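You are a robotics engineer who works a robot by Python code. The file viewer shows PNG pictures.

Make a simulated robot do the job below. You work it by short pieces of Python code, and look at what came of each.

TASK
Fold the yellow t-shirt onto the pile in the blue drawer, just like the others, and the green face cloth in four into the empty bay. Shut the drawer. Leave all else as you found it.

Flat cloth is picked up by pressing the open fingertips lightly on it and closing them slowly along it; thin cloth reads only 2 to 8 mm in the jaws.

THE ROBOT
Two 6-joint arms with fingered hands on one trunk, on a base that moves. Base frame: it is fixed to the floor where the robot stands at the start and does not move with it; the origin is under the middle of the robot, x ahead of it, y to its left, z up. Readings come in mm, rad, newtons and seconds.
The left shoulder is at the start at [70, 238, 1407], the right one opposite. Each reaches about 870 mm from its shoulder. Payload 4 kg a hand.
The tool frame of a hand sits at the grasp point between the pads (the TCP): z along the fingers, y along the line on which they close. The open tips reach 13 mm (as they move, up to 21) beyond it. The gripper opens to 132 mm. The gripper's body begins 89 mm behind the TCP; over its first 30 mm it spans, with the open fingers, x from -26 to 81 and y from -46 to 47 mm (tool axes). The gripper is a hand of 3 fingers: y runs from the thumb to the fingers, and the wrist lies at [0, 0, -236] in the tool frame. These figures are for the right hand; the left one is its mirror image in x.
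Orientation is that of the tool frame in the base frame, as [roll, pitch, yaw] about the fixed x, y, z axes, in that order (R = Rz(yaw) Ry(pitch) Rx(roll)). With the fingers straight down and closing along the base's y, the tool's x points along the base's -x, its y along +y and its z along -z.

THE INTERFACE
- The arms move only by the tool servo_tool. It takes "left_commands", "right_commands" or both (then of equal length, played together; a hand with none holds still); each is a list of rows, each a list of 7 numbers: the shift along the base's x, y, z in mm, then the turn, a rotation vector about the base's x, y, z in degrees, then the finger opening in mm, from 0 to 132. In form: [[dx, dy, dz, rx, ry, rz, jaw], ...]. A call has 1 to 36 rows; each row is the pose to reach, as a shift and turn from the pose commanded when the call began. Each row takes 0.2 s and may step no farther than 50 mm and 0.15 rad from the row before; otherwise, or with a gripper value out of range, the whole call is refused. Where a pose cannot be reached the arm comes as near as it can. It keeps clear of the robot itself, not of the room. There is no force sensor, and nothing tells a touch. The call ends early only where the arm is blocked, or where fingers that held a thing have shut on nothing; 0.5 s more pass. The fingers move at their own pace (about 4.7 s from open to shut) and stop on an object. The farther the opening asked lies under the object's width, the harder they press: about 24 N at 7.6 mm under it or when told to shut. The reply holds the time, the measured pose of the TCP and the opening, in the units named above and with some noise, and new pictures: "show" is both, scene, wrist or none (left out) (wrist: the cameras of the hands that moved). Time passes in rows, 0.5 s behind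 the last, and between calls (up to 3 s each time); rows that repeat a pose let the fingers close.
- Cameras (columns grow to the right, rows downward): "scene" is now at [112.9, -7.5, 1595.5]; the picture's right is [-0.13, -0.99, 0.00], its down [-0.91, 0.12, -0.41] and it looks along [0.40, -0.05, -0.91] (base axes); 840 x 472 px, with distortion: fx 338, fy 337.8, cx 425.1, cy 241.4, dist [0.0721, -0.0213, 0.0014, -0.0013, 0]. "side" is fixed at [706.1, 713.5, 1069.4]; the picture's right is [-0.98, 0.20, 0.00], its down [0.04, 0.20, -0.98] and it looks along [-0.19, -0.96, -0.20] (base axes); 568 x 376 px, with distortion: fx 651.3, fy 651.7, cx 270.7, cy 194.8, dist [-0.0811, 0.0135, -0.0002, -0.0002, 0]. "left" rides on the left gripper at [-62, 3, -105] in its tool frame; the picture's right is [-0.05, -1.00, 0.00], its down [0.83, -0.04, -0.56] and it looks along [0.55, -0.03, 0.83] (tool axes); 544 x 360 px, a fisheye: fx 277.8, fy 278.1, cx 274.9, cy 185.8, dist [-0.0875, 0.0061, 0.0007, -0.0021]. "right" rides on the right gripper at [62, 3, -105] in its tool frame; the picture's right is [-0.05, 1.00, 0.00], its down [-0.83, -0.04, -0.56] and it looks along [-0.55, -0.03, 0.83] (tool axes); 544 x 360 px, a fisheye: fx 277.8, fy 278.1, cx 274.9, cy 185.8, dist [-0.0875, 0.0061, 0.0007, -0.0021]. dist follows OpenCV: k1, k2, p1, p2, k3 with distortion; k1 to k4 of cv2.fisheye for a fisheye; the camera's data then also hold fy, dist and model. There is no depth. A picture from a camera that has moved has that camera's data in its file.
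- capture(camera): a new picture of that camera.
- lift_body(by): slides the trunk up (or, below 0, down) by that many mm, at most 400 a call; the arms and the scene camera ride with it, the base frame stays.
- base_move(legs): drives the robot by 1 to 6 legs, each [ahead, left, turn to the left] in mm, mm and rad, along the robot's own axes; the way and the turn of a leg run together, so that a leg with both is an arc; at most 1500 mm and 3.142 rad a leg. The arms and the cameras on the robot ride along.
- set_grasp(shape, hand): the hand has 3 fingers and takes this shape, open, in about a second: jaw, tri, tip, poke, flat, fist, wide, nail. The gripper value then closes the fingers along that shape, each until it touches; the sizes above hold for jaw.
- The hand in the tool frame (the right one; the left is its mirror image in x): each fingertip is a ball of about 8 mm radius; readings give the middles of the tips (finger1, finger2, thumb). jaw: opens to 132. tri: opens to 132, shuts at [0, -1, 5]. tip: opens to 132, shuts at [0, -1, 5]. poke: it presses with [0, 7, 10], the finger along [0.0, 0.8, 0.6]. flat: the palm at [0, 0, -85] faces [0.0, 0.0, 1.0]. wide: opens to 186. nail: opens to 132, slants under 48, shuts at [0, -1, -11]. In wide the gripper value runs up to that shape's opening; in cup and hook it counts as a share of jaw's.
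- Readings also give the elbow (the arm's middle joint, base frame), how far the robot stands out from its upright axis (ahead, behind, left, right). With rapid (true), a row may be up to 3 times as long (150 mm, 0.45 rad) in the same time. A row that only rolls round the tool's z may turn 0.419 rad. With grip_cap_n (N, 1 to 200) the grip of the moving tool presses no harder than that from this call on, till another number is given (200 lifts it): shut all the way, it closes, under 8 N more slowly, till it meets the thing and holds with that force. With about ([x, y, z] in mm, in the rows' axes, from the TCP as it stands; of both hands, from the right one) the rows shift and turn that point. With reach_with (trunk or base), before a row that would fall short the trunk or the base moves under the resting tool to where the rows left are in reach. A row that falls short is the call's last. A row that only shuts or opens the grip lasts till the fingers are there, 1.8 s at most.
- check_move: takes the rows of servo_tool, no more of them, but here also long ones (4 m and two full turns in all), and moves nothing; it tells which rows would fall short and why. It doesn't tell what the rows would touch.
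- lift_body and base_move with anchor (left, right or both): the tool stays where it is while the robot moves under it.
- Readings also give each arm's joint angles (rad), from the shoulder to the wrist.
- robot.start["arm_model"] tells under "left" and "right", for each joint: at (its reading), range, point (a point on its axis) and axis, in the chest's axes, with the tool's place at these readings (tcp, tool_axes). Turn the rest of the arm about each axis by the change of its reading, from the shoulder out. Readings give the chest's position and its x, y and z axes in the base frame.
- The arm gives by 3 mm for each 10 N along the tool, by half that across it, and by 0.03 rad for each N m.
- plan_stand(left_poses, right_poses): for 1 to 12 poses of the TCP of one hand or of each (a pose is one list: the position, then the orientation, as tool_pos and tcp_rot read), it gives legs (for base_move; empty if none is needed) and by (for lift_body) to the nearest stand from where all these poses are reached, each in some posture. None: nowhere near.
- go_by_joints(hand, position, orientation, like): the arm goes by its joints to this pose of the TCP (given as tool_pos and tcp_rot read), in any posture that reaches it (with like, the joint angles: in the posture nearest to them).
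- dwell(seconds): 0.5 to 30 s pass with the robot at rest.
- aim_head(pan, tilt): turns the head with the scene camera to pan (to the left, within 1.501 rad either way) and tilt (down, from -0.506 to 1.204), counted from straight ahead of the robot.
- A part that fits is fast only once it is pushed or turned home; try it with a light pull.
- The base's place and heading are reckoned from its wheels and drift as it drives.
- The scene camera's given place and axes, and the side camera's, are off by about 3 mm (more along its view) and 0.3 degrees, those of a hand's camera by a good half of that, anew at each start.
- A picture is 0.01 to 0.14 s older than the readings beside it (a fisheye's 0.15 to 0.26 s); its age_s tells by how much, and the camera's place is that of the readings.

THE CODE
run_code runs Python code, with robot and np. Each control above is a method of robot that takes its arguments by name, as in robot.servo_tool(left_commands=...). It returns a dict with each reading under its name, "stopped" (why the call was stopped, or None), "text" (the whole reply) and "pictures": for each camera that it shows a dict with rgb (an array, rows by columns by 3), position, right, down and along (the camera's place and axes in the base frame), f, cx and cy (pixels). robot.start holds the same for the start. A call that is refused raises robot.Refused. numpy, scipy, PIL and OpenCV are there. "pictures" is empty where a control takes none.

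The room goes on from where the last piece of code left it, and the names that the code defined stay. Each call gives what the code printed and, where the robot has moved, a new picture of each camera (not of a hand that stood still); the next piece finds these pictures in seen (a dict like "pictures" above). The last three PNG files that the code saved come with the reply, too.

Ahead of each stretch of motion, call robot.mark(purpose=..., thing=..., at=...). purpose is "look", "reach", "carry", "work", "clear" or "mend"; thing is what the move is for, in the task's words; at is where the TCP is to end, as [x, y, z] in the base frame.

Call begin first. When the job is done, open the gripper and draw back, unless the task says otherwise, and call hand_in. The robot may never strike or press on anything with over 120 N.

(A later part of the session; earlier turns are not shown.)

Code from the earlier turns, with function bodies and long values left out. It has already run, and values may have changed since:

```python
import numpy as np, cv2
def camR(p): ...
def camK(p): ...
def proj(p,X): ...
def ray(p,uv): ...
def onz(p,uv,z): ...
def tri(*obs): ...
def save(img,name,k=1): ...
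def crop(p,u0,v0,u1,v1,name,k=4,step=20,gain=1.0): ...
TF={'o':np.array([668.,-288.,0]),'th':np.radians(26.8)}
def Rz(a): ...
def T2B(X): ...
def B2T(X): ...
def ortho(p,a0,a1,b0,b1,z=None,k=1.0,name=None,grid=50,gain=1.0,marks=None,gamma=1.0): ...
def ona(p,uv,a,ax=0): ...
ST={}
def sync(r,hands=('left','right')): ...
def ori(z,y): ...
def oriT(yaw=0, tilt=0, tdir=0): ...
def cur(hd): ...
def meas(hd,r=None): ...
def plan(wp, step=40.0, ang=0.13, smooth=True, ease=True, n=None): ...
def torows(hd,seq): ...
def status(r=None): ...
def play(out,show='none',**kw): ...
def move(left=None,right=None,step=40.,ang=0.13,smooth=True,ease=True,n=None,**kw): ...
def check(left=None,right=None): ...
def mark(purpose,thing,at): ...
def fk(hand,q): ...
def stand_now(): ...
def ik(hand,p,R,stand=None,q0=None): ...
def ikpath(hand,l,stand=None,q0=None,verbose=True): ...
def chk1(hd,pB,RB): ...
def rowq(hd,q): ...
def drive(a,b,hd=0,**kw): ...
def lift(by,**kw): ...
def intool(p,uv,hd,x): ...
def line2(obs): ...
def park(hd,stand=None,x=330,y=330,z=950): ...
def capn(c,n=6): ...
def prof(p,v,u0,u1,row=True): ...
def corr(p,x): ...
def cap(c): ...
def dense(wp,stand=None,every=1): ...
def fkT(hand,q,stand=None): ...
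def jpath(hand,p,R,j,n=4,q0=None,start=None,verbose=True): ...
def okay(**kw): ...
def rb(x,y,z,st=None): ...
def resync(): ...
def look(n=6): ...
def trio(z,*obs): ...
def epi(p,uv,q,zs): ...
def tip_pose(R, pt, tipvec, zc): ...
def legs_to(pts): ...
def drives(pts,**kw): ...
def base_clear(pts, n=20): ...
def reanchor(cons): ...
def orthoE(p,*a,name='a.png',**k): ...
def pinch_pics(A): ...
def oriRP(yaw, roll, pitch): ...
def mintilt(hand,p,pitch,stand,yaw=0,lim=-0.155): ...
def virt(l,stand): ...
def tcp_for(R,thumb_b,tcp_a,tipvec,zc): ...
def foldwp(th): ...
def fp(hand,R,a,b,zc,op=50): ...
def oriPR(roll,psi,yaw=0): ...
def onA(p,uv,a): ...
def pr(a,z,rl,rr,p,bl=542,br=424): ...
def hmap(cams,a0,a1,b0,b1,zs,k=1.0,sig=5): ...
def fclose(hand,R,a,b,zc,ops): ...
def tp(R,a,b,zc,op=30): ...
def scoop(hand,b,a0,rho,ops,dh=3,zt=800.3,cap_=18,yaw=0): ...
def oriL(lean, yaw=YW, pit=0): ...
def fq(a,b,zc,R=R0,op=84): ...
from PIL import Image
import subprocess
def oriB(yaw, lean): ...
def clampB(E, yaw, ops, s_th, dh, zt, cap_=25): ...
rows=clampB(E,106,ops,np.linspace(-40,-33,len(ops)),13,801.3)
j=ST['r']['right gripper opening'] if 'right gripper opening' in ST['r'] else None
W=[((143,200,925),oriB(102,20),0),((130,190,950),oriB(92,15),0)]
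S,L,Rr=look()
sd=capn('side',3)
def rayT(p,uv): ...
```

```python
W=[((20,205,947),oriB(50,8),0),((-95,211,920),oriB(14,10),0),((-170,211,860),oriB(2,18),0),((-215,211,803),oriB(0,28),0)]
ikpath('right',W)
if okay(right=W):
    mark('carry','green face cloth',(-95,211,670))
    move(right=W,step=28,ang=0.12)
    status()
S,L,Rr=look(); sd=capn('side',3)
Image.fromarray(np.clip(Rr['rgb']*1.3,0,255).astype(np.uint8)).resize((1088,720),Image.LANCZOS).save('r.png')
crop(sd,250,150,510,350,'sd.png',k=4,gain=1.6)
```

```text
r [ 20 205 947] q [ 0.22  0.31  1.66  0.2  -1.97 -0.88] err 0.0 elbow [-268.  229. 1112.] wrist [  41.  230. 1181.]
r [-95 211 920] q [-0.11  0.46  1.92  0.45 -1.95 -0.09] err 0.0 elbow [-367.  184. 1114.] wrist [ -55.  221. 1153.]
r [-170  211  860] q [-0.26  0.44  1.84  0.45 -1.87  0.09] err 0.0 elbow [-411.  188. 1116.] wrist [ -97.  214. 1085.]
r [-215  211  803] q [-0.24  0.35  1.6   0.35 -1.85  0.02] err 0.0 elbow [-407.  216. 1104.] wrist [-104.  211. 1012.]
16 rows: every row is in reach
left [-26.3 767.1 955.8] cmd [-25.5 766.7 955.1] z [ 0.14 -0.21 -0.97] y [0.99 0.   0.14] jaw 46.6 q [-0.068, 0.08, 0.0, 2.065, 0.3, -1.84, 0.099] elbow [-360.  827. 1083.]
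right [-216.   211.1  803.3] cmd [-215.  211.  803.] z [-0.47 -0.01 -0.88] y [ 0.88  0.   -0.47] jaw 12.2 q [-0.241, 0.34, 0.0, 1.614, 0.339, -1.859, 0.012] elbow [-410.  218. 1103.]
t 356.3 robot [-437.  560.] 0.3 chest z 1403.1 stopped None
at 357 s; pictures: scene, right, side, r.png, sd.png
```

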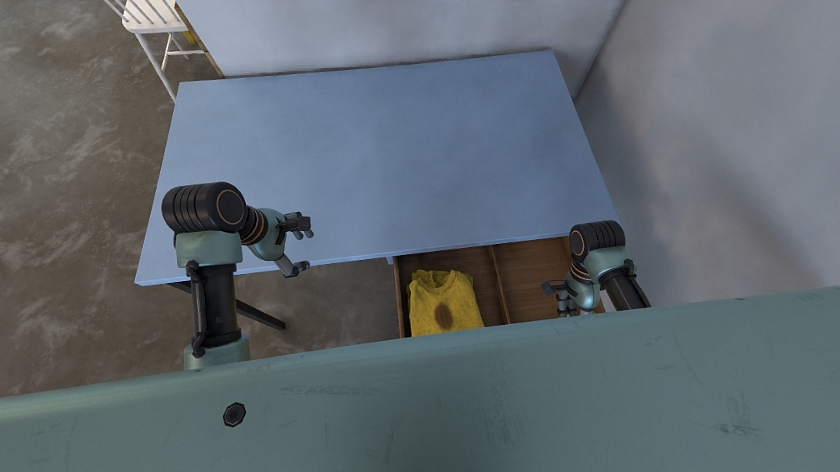

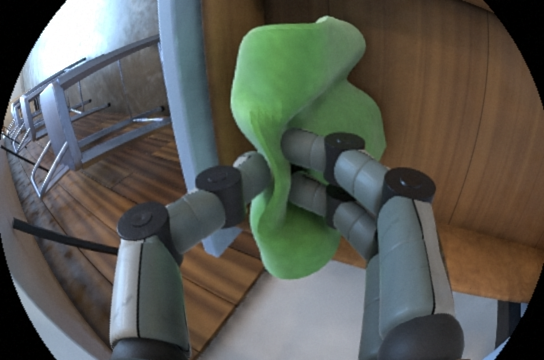

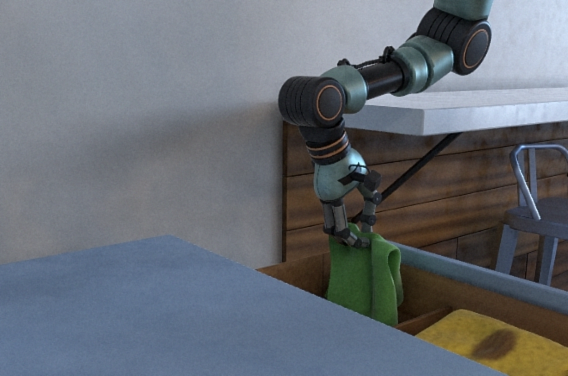

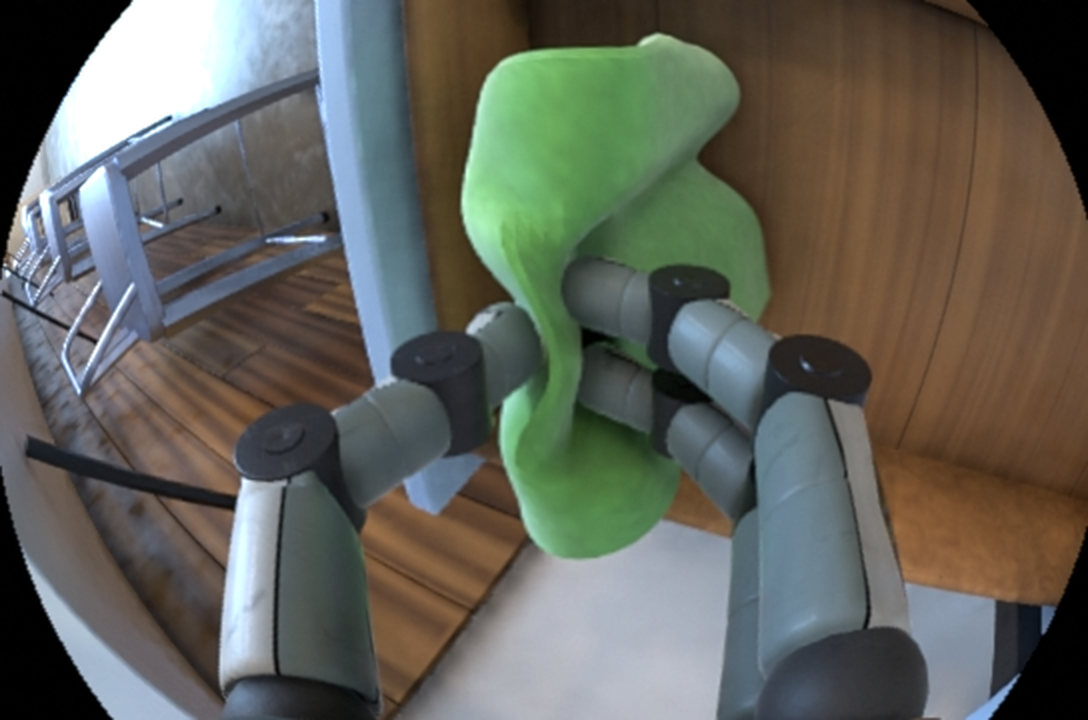

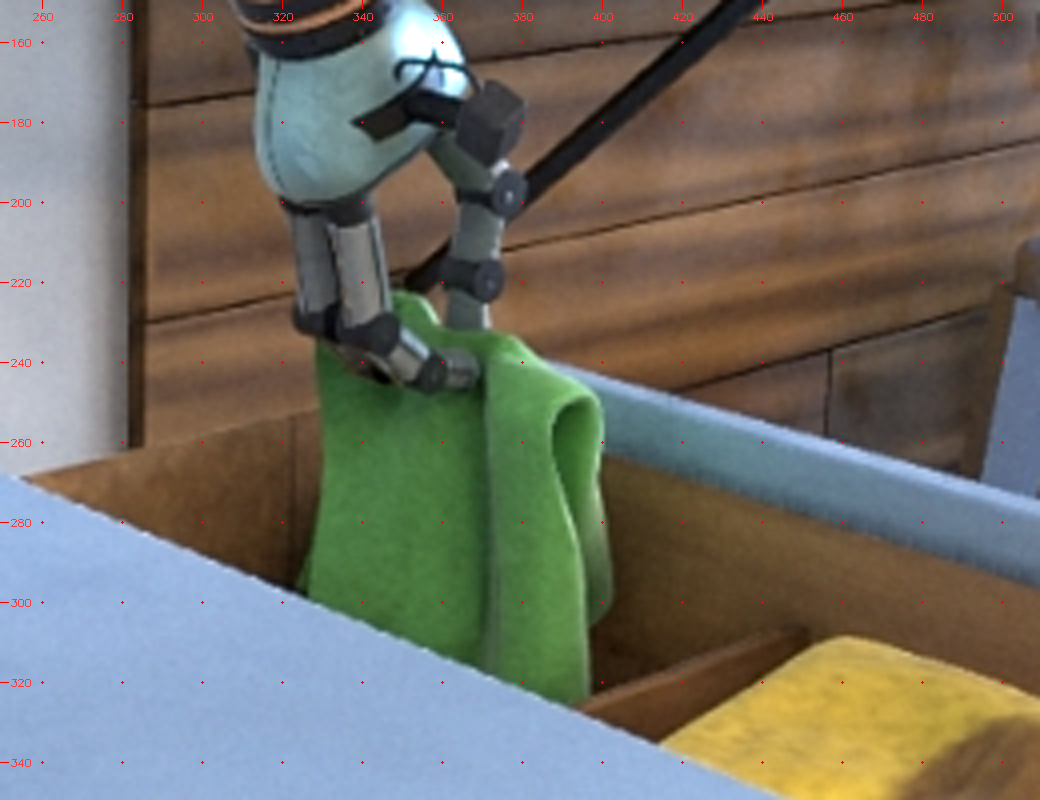

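```python
ortho(Rr,-330,-20,60,360,z=668,k=3,name='o1.png',gain=1.2)
ortho(Rr,-330,-20,60,360,z=655,k=3,name='o2.png',gain=1.2)
print(B2T(Rr['position']))
```

```text
[-164.83397268  273.61225811  894.9       ]
at 357 s; pictures: o1.png, o2.png
```

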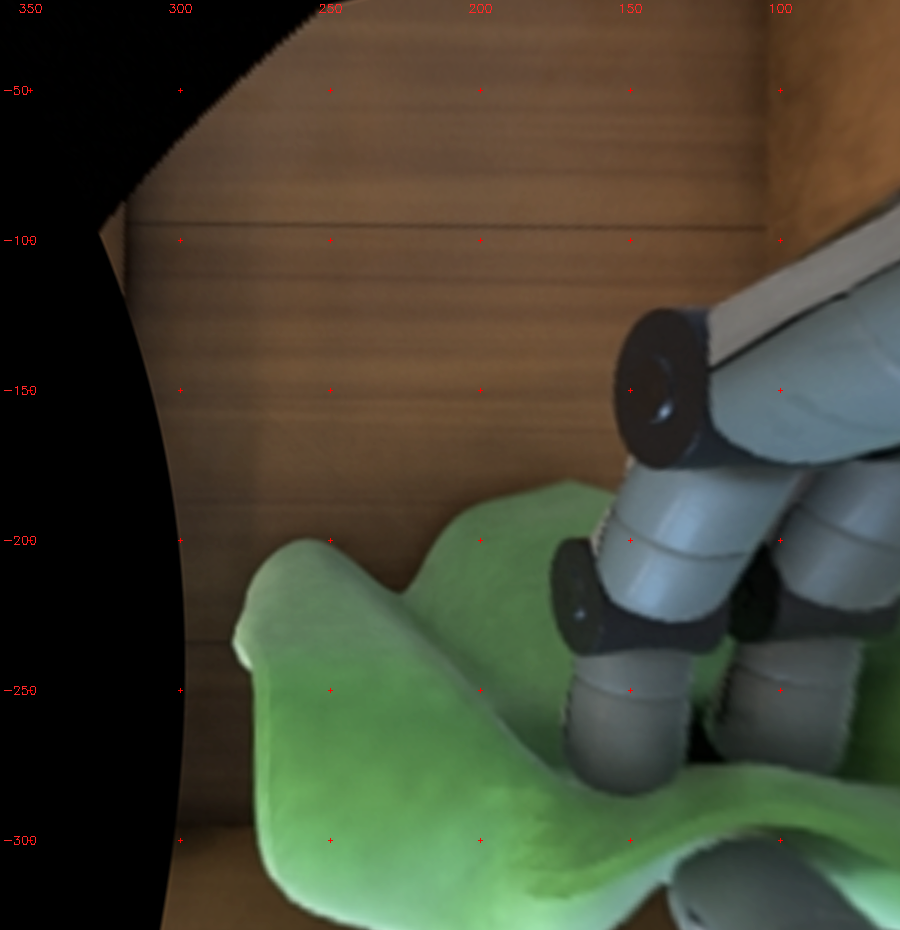

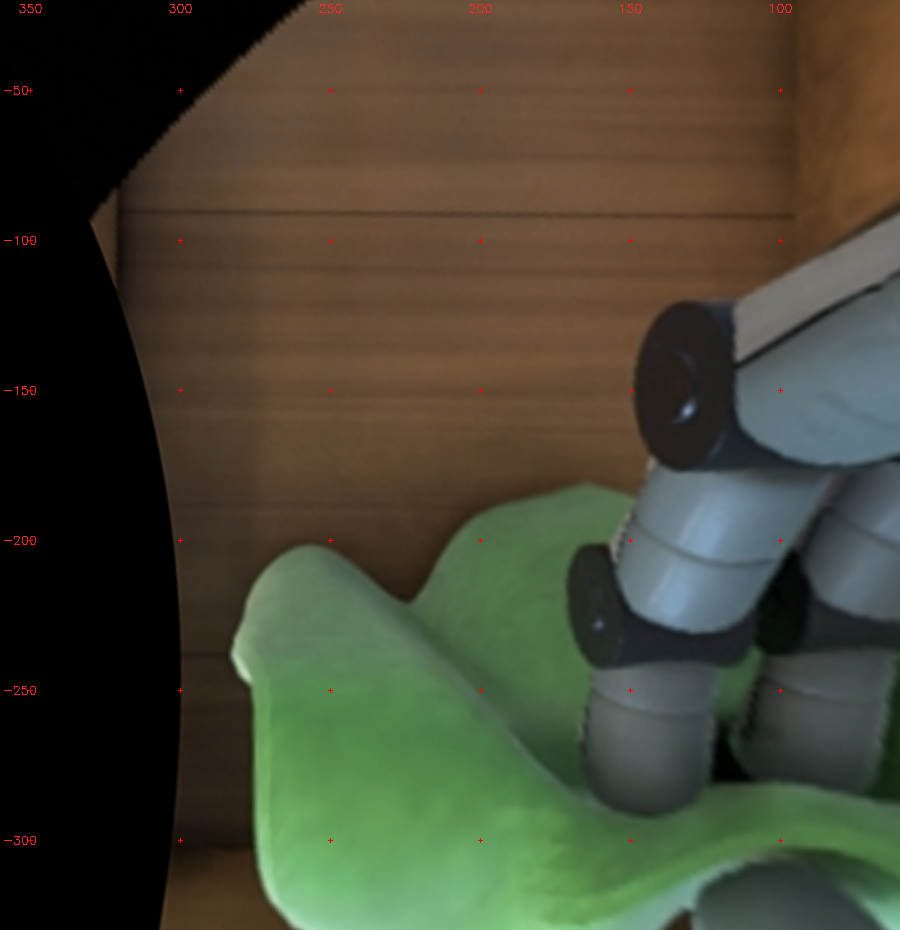

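```python
Rr0=Rr
pts=[(-246,792,25),(-225,783,21),(-195,778,17),(-165,766,14),(-138,745,12),(-115,718,12)]
W=[((a,210,z),oriB(0,l),0) for a,z,l in pts]
ikpath('right',[W[0],W[-1],((-93,210,676),oriB(0,12),0)])
if okay(right=W):
    move(right=W,step=20,ang=0.1)
    status()
S,L,Rr=look(); sd=capn('side',3)
Image.fromarray(np.clip(Rr['rgb']*1.2,0,255).astype(np.uint8)).resize((1088,720),Image.LANCZOS).save('r.png')
crop(sd,220,180,480,350,'sd.png',k=4,gain=1.6)
crop(S,470,220,640,340,'s.png',k=6,gain=1.6)
```

```text
r [-246  210  792] q [-0.36  0.38  1.68  0.38 -1.75  0.05] err 0.0 elbow [-444.  207. 1114.] wrist [-146.  210. 1006.]
r [-115  210  718] q [-0.03  0.26  1.21  0.26 -1.4  -0.09] err 0.0 elbow [-346.  244. 1093.] wrist [-66. 210. 949.]
r [-93 210 676] q [ 0.14  0.21  0.85  0.21 -1.22 -0.14] err 0.0 elbow [-292.  257. 1098.] wrist [-44. 210. 907.]
6 rows: every row is in reach
left [-26.4 767.2 955.7] cmd [-25.5 766.7 955.1] z [ 0.14 -0.21 -0.97] y [0.99 0.   0.14] jaw 46.6 q [-0.068, 0.08, 0.0, 2.066, 0.3, -1.84, 0.099] elbow [-360.  827. 1083.]
right [-115.5  209.8  719. ] cmd [-115.  210.  718.] z [-0.21 -0.   -0.98] y [ 0.98 -0.   -0.21] jaw 11.2 q [-0.037, 0.255, 0.0, 1.225, 0.253, -1.408, -0.084] elbow [-349.  244. 1093.]
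t 360.8 robot [-437.  560.] 0.3 chest z 1403.1 stopped None
at 361 s; pictures: scene, right, side, r.png, sd.png, s.png
```

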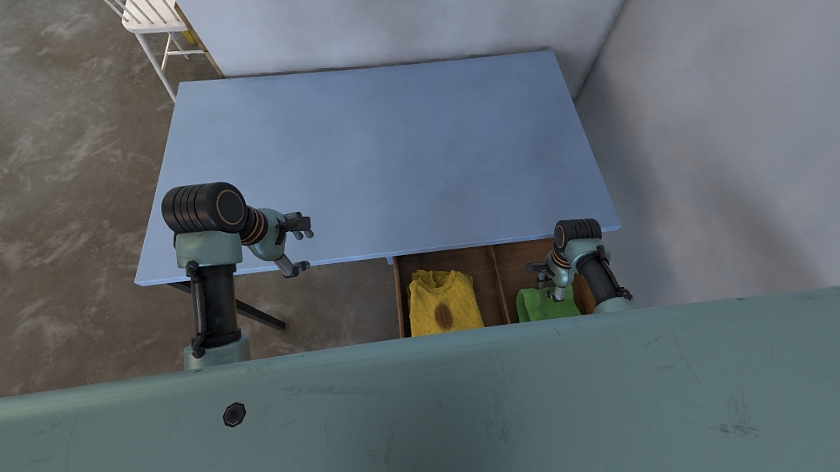

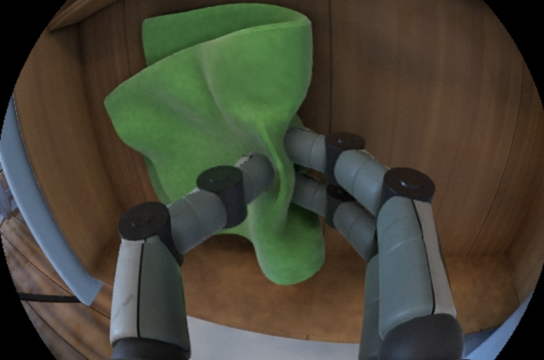

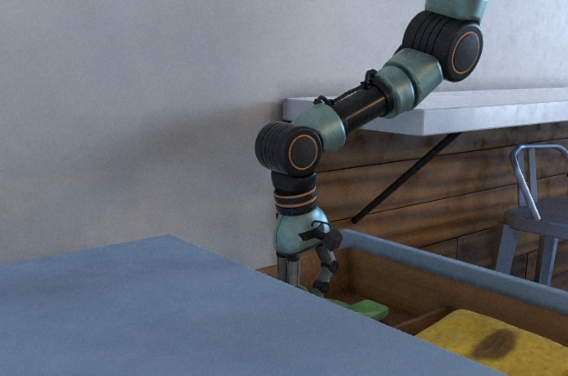

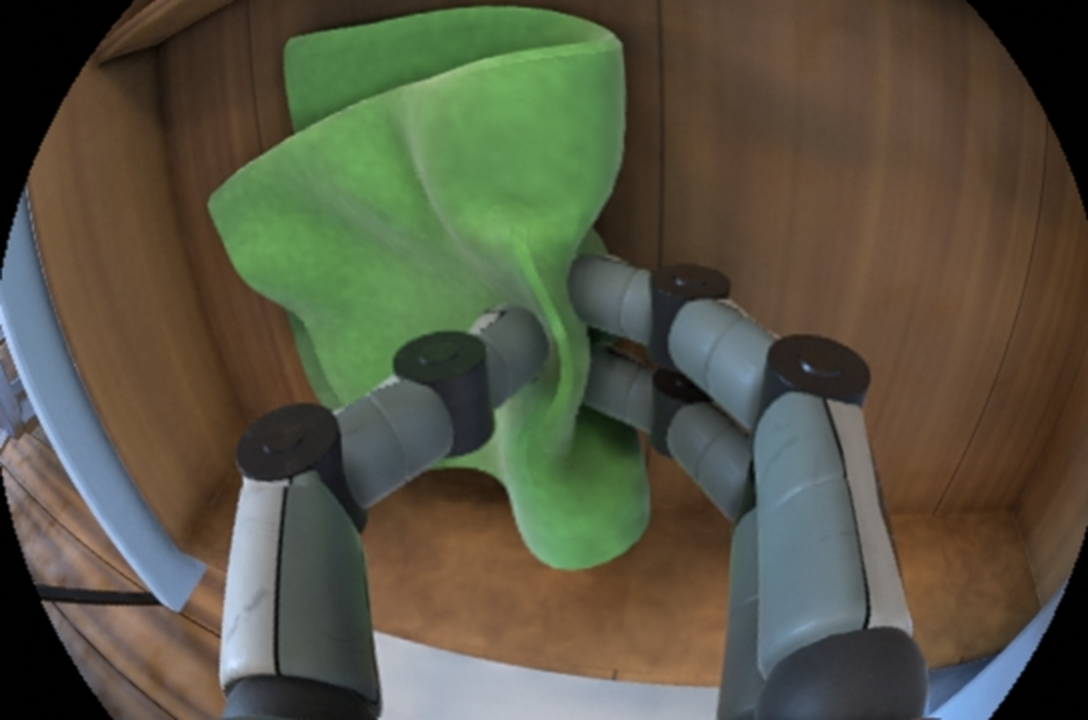

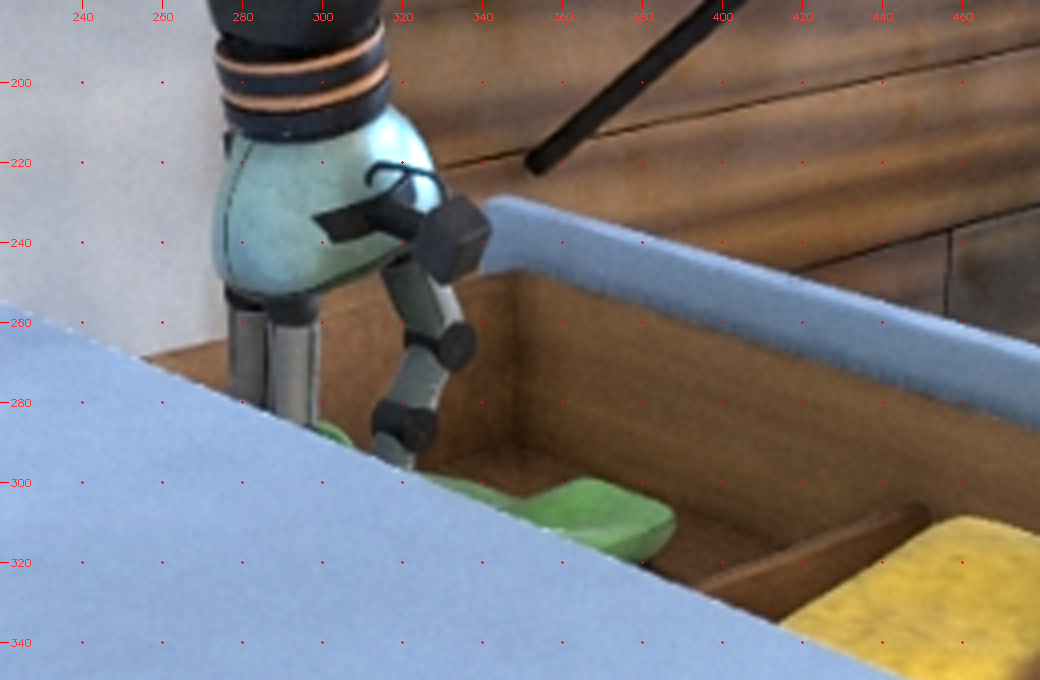

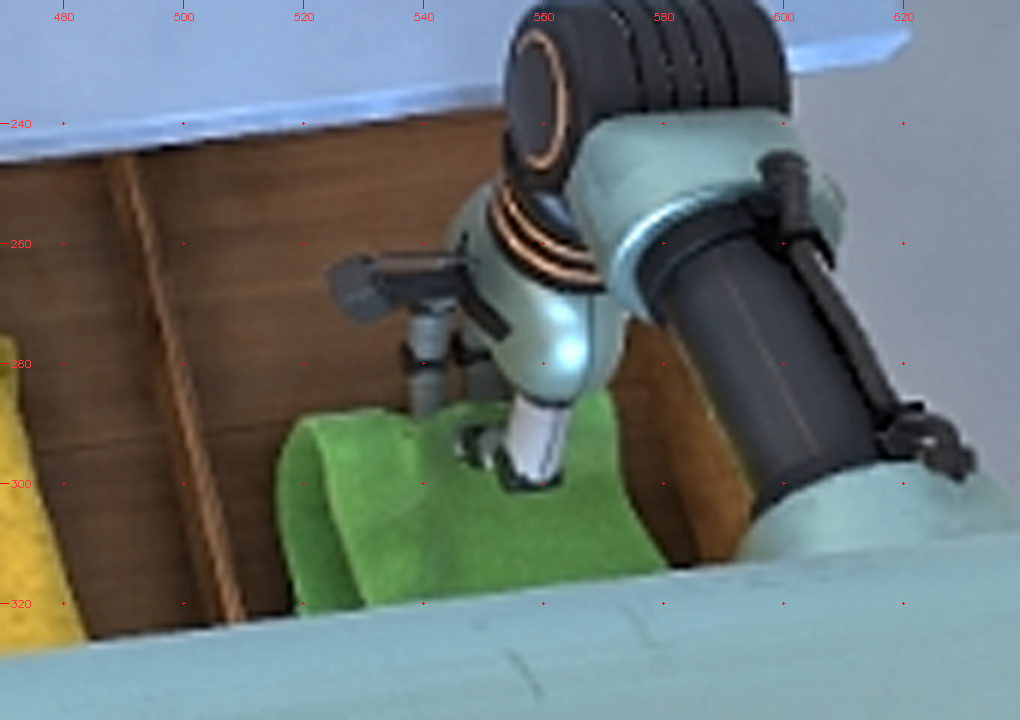

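```python
import cv2
def patch(p,z,box):
    im=ortho(p,*box,z=z,k=2,name=None,grid=0) if False else None
def samp(p,box,z,k=2):
    a=np.arange(box[0],box[1],1/k); b=np.arange(box[2],box[3],1/k); A,B=np.meshgrid(a,b,indexing='ij')
    X=T2B(np.stack([A.ravel(),B.ravel(),np.full(A.size,z)],1)); uv=proj(p,X)
    if isinstance(uv,tuple): uv=uv[0]
    uv=np.array(uv)[:,:2].reshape(*A.shape,2).astype(np.float32)
    g=cv2.remap(p['rgb'].astype(np.float32).mean(2),uv[...,0],uv[...,1],cv2.INTER_LINEAR)
    return g-cv2.GaussianBlur(g,(0,0),8)
for z in range(646,668,2):
    g1=samp(Rr0,(-95,-50,215,280),z); g2=samp(Rr,(-95,-50,215,280),z)
    print(z,round(float((g1*g2).sum()/np.sqrt((g1**2).sum()*(g2**2).sum())),3),end=' | ')
ortho(Rr,-330,-20,60,360,z=665,k=3,name='o1.png',gain=1.2)
```

```text
646 -0.183 | 648 -0.193 | 650 -0.195 | 652 -0.196 | 654 -0.186 | 656 -0.112 | 658 0.11 | 660 0.494 | 662 0.839 | 664 0.85 | 666 0.572 |
at 361 s; pictures: o1.png
```

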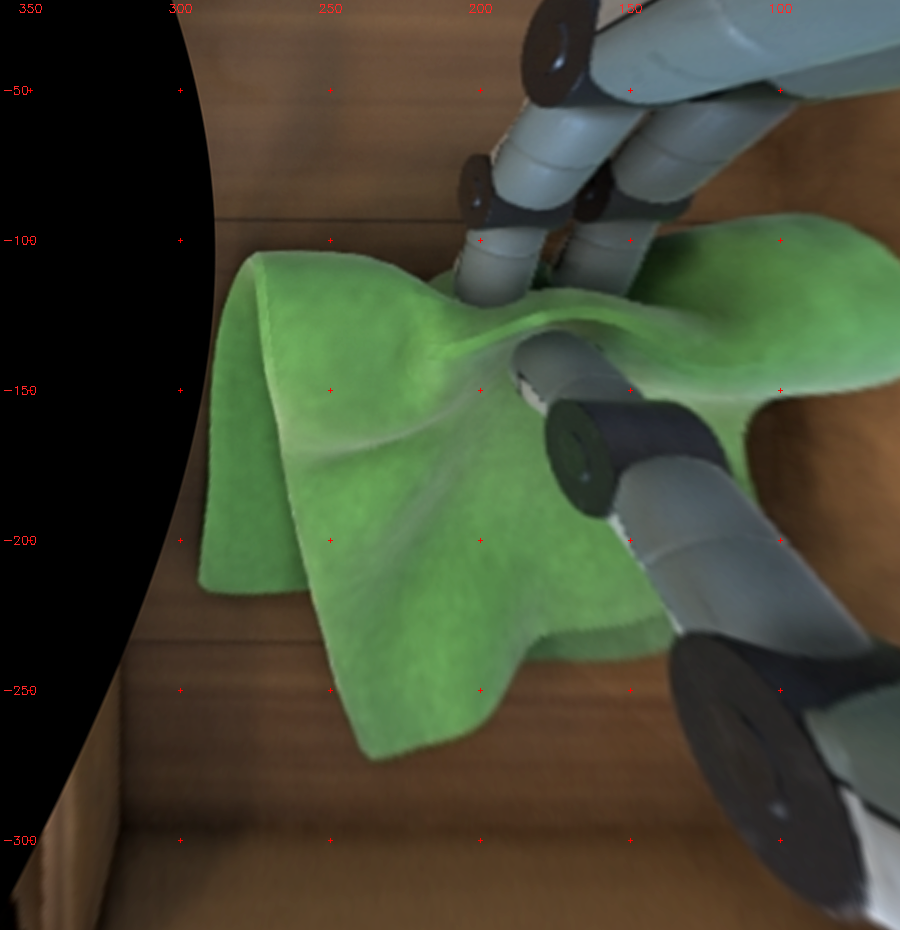

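```python
W=[((-97,217,704),oriB(-2,10),0),((-83,224,691),oriB(-4,8),0),((-76,228,685),oriB(-5,7),0)]
if okay(right=W):
    move(right=W,step=14,ang=0.1)
    status()
S,L,Rr=look(); sd=capn('side',3)
Image.fromarray(np.clip(Rr['rgb']*1.2,0,255).astype(np.uint8)).resize((1088,720),Image.LANCZOS).save('r.png')
ortho(Rr,-330,-20,60,360,z=675,k=3,name='o1.png',gain=1.2)
ortho(S,-200,10,60,360,z=675,k=3,name='o2.png',gain=1.6)
```

```text
2 rows: every row is in reach
left [-26.8 767.4 955.7] cmd [-25.5 766.7 955.1] z [ 0.14 -0.21 -0.97] y [0.99 0.   0.14] jaw 46.6 q [-0.068, 0.08, 0.0, 2.065, 0.3, -1.838, 0.099] elbow [-360.  827. 1083.]
right [-76.8 227.5 687.5] cmd [-76. 228. 685.] z [-0.12  0.   -0.99] y [ 0.99 -0.09 -0.12] jaw 11.2 q [0.075, 0.194, 0.0, 1.012, 0.204, -1.222, -0.021] elbow [-314.  264. 1092.]
t 362.2 robot [-437.  560.] 0.3 chest z 1403.2 stopped None
at 362 s; pictures: scene, right, side, r.png, o1.png, o2.png
```

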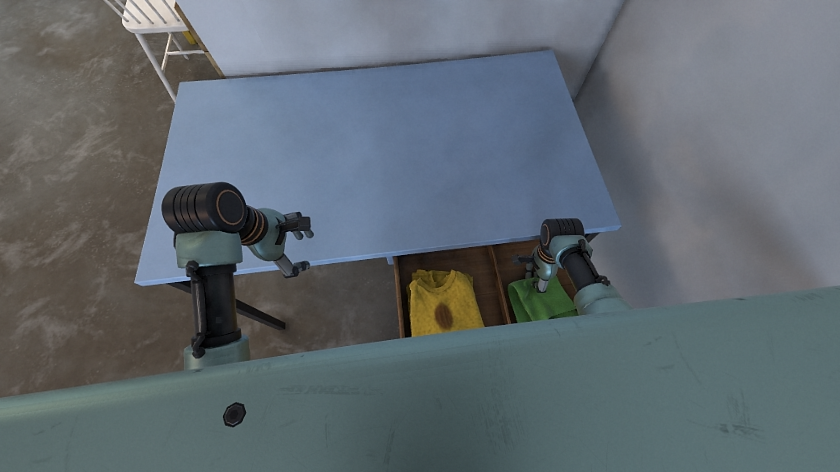

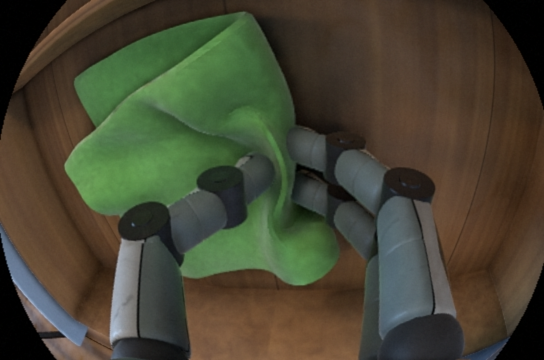

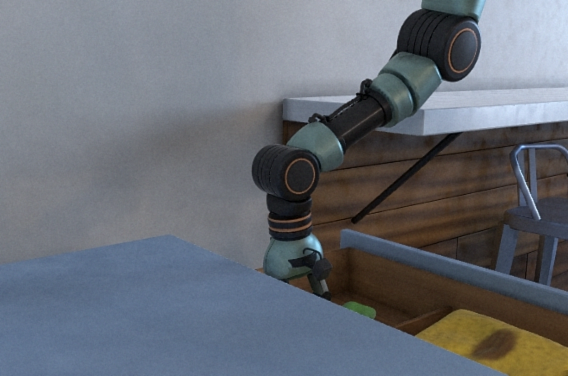

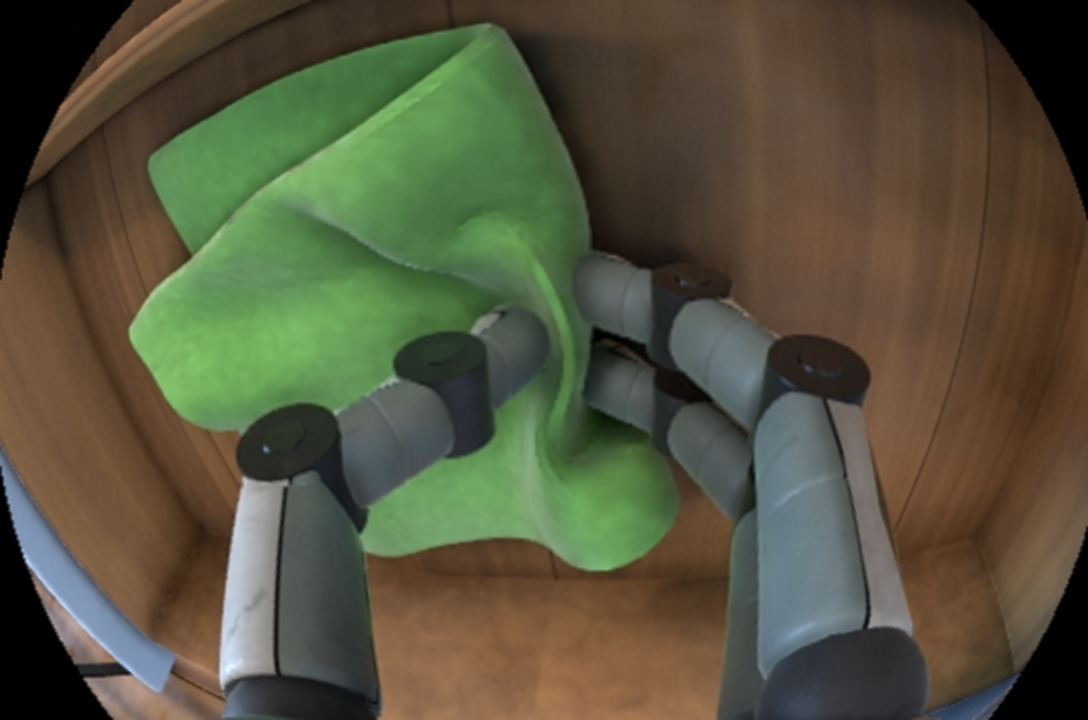

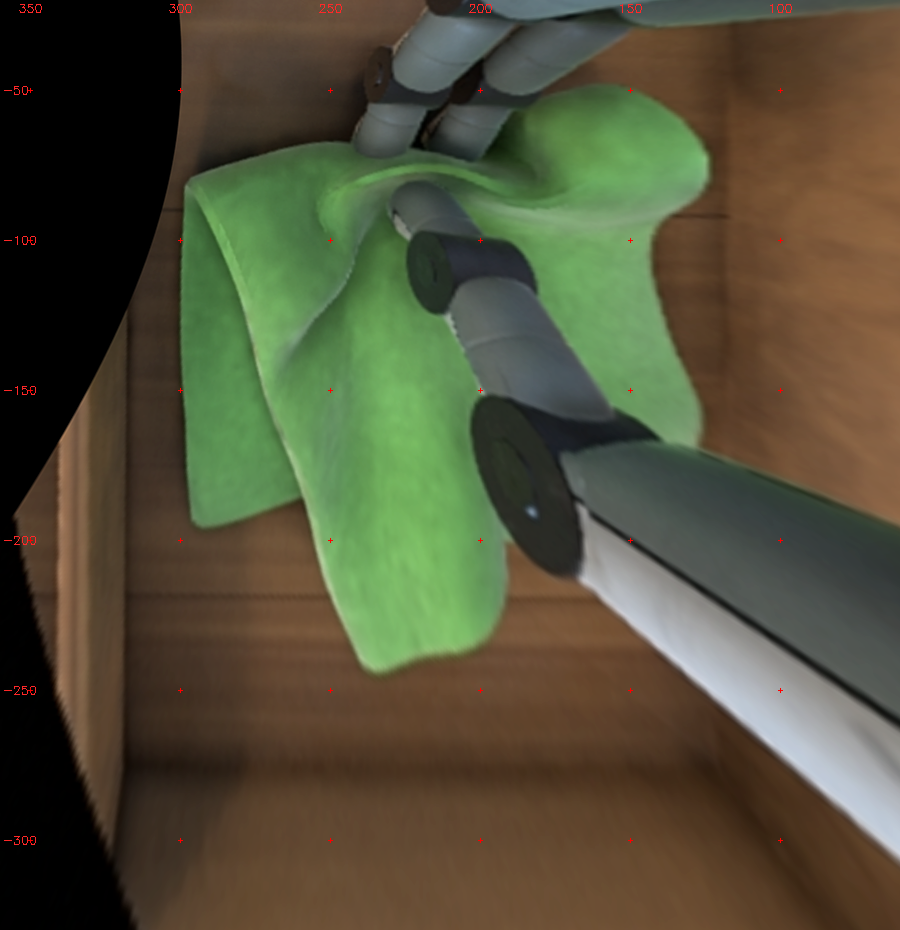

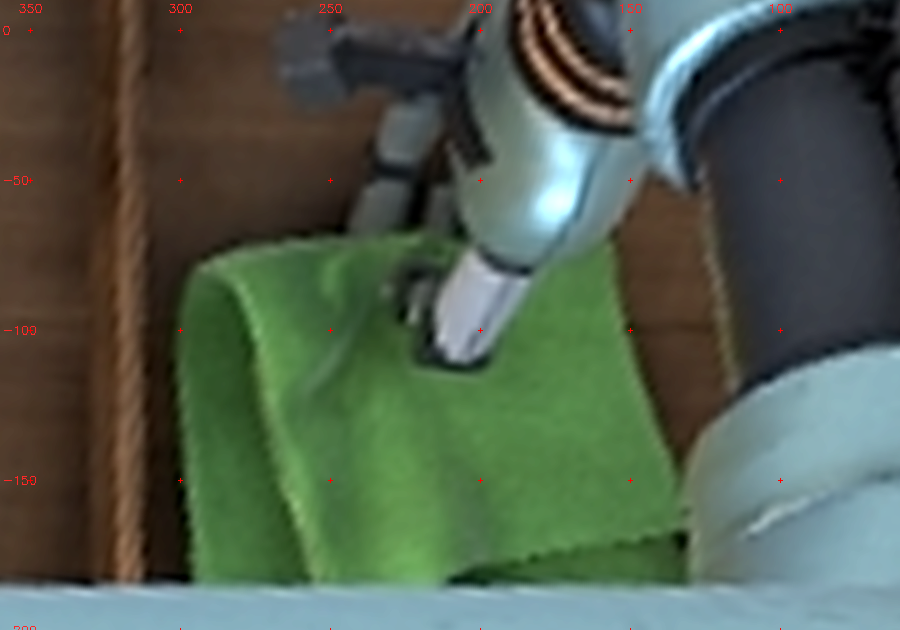

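```python
W=[((-72,228,687),oriB(-5,5),20),((-68,228,690),oriB(-5,3),32),((-66,228,694),oriB(-4,2),42),((-68,227,715),oriB(-3,2),50),((-100,222,765),oriB(0,3),56),((-135,218,800),oriB(0,3),60)]
if okay(right=W):
    mark('clear','green face cloth',(-135,218,800))
    rows_=[((-74,228,686),oriB(-5,6),15),W[0],((-70,228,688.5),oriB(-5,4),26),W[1],((-67,228,692),oriB(-4,2.5),37),W[2],((-66,228,702),oriB(-4,2),47),W[3],((-80,225,740),oriB(-2,2),54),W[4],((-120,220,787),oriB(0,3),58),W[5]]
    play({'right':rows_})
    status()
S,L,Rr=look(); sd=capn('side',3)
Image.fromarray(np.clip(Rr['rgb']*1.2,0,255).astype(np.uint8)).resize((1088,720),Image.LANCZOS).save('r.png')
ortho(Rr,-330,-20,60,360,z=678,k=3,name='o1.png',gain=1.2)
ortho(S,-200,10,60,360,z=678,k=3,name='o2.png',gain=1.6)
```

```text
5 rows: every row is in reach
left [-26.5 767.2 955.8] cmd [-25.5 766.7 955.1] z [ 0.14 -0.21 -0.97] y [0.99 0.   0.14] jaw 46.6 q [-0.066, 0.08, 0.0, 2.063, 0.3, -1.84, 0.099] elbow [-359.  826. 1083.]
right [-136.1  218.3  800.4] cmd [-135.  218.  800.] z [-0.05 -0.01 -1.  ] y [ 1.    0.   -0.05] jaw 59.1 q [-0.319, 0.37, 0.0, 1.758, 0.354, -1.478, 0.068] elbow [-432.  209. 1110.]
t 365.0 robot [-437.  560.] 0.3 chest z 1403.1 stopped None
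at 365 s; pictures: scene, right, side, r.png, o1.png, o2.png
```

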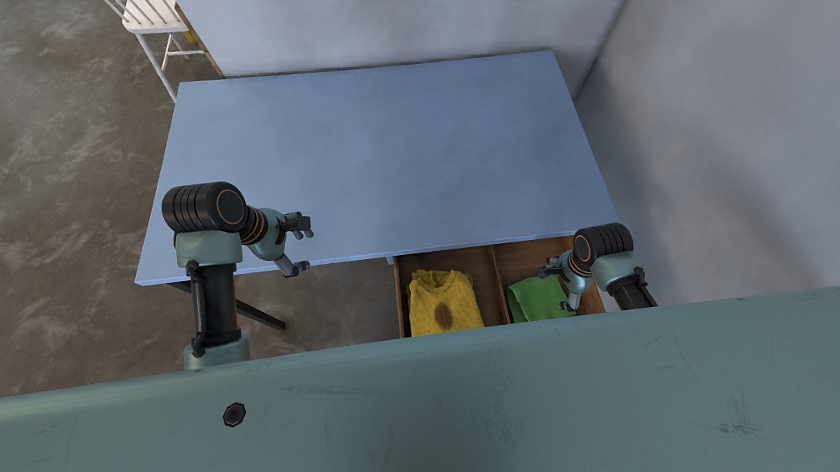

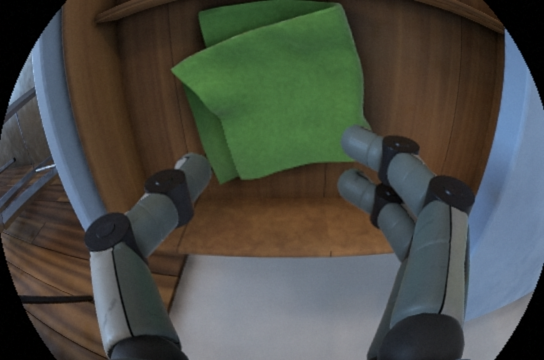

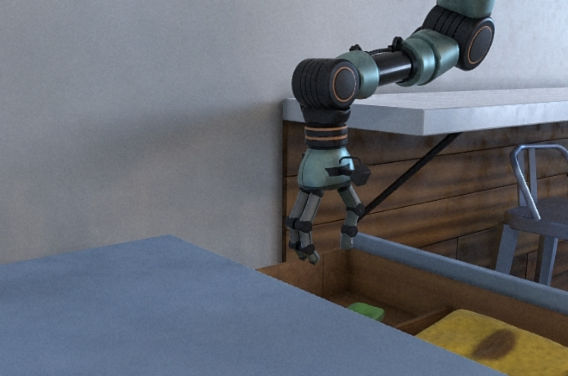

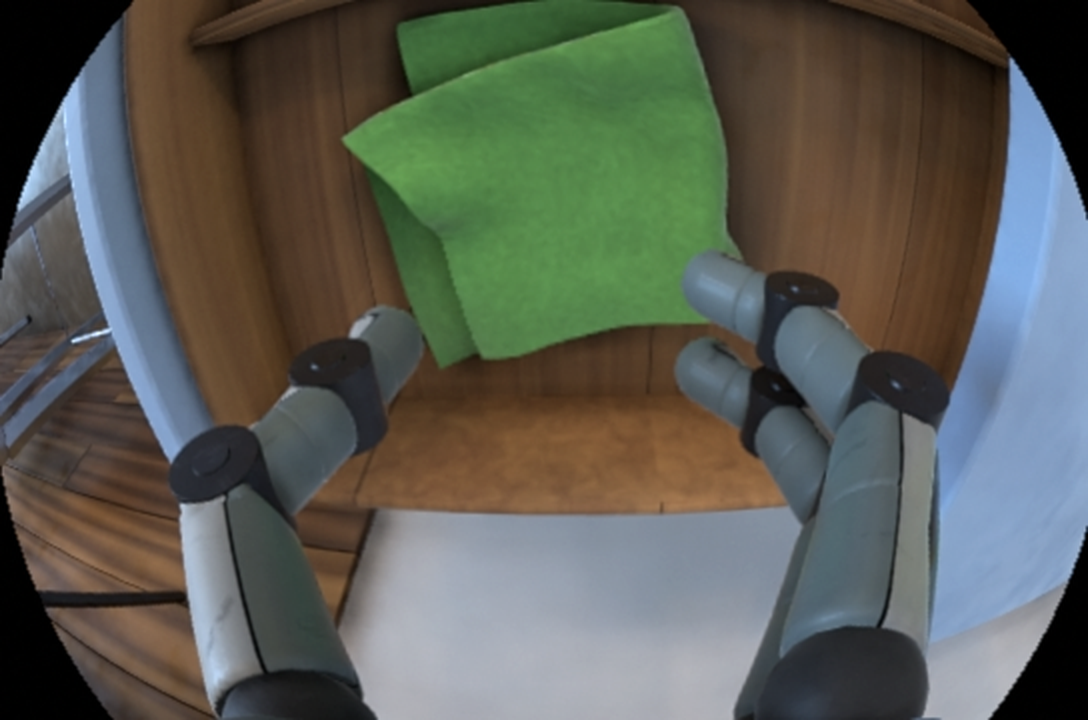

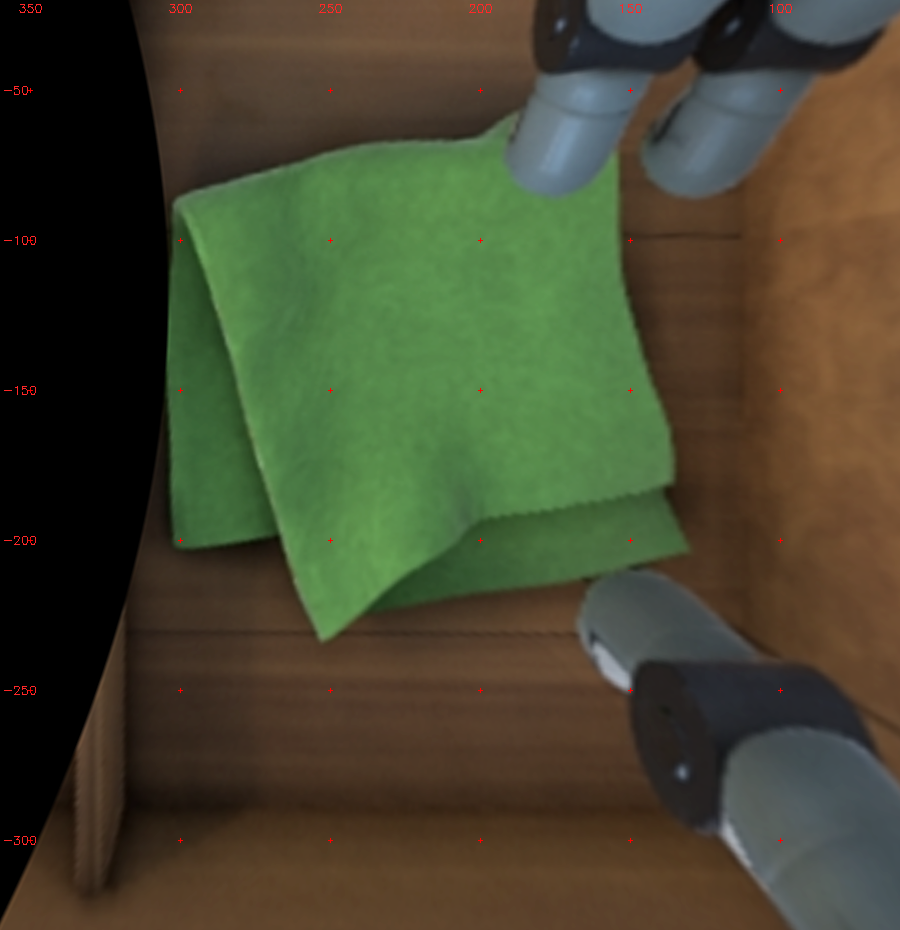

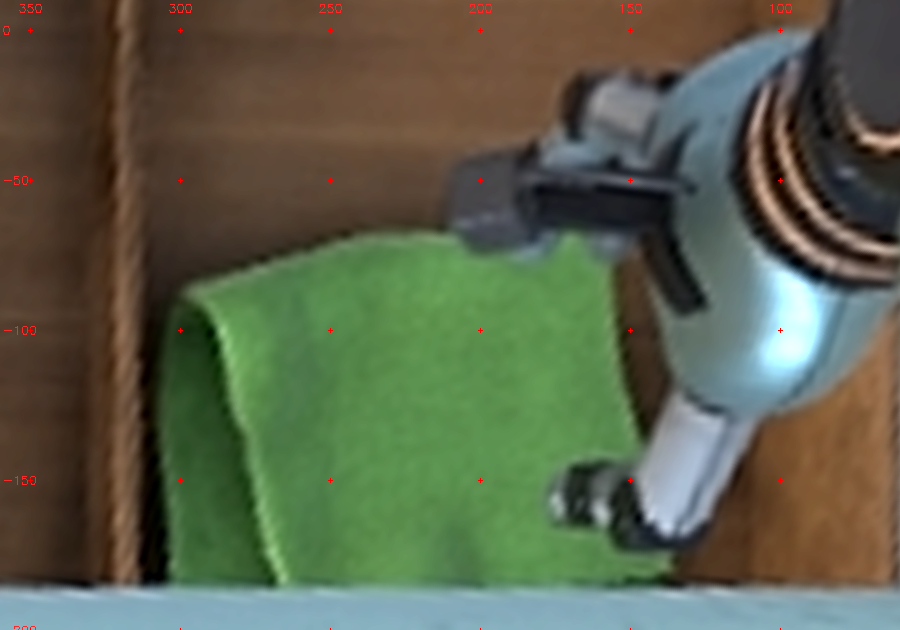

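```python
Rr1=Rr; S1=S; sd1=sd
W=[((-165,232,775),oriB(55,5),45),((-186,250,738),oriB(107,10),34)]
ikpath('right',W+[((-188,250,697),oriB(107,13),30),((-184,243,699),oriB(107,24),0),((-180,280,715),oriB(93,-10),26)])
if okay(right=W):
    mark('mend','green face cloth',(-188,250,697))
    move(right=W,step=30,ang=0.14)
    status()
S,L,Rr=look(); sd=capn('side',3)
Image.fromarray(np.clip(Rr['rgb']*1.2,0,255).astype(np.uint8)).resize((1088,720),Image.LANCZOS).save('r.png')
crop(sd,280,200,480,350,'sd.png',k=5,gain=1.6)
```

```text
r [-165  232  775] q [-0.38  0.26  1.75  0.18 -1.41 -0.89] err 0.0 elbow [-455.  241. 1105.] wrist [-153.  249. 1010.]
r [-186  250  738] q [-0.47  0.12  1.69 -0.07 -1.18 -1.78] err 0.0 elbow [-485.  287. 1106.] wrist [-198.  289.  971.]
r [-188  250  697] q [-0.42  0.07  1.51 -0.18 -1.04 -1.74] err 0.0 elbow [-470.  303. 1099.] wrist [-204.  301.  927.]
r [-184  243  699] q [-0.42 -0.02  1.46 -0.51 -0.98 -1.6 ] err 0.0 elbow [-470.  332. 1098.] wrist [-212.  335.  915.]
r [-180  280  715] q [-0.38  0.24  1.52  0.43 -1.17 -1.71] err 0.0 elbow [-454.  248. 1103.] wrist [-178.  239.  948.]
16 rows: every row is in reach
left [-26.5 767.4 955.7] cmd [-25.5 766.7 955.1] z [ 0.14 -0.21 -0.97] y [0.99 0.   0.14] jaw 46.6 q [-0.066, 0.08, 0.0, 2.063, 0.3, -1.84, 0.099] elbow [-359.  826. 1083.]
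right [-185.9  250.   738.9] cmd [-186.  250.  738.] z [ 0.05 -0.16 -0.99] y [-0.29  0.94 -0.17] jaw 32.9 q [-0.471, 0.117, 0.0, 1.7, -0.07, -1.187, -1.787] elbow [-486.  288. 1106.]
t 369.0 robot [-437.  560.] 0.3 chest z 1403.1 stopped None
at 369 s; pictures: scene, right, side, r.png, sd.png
```

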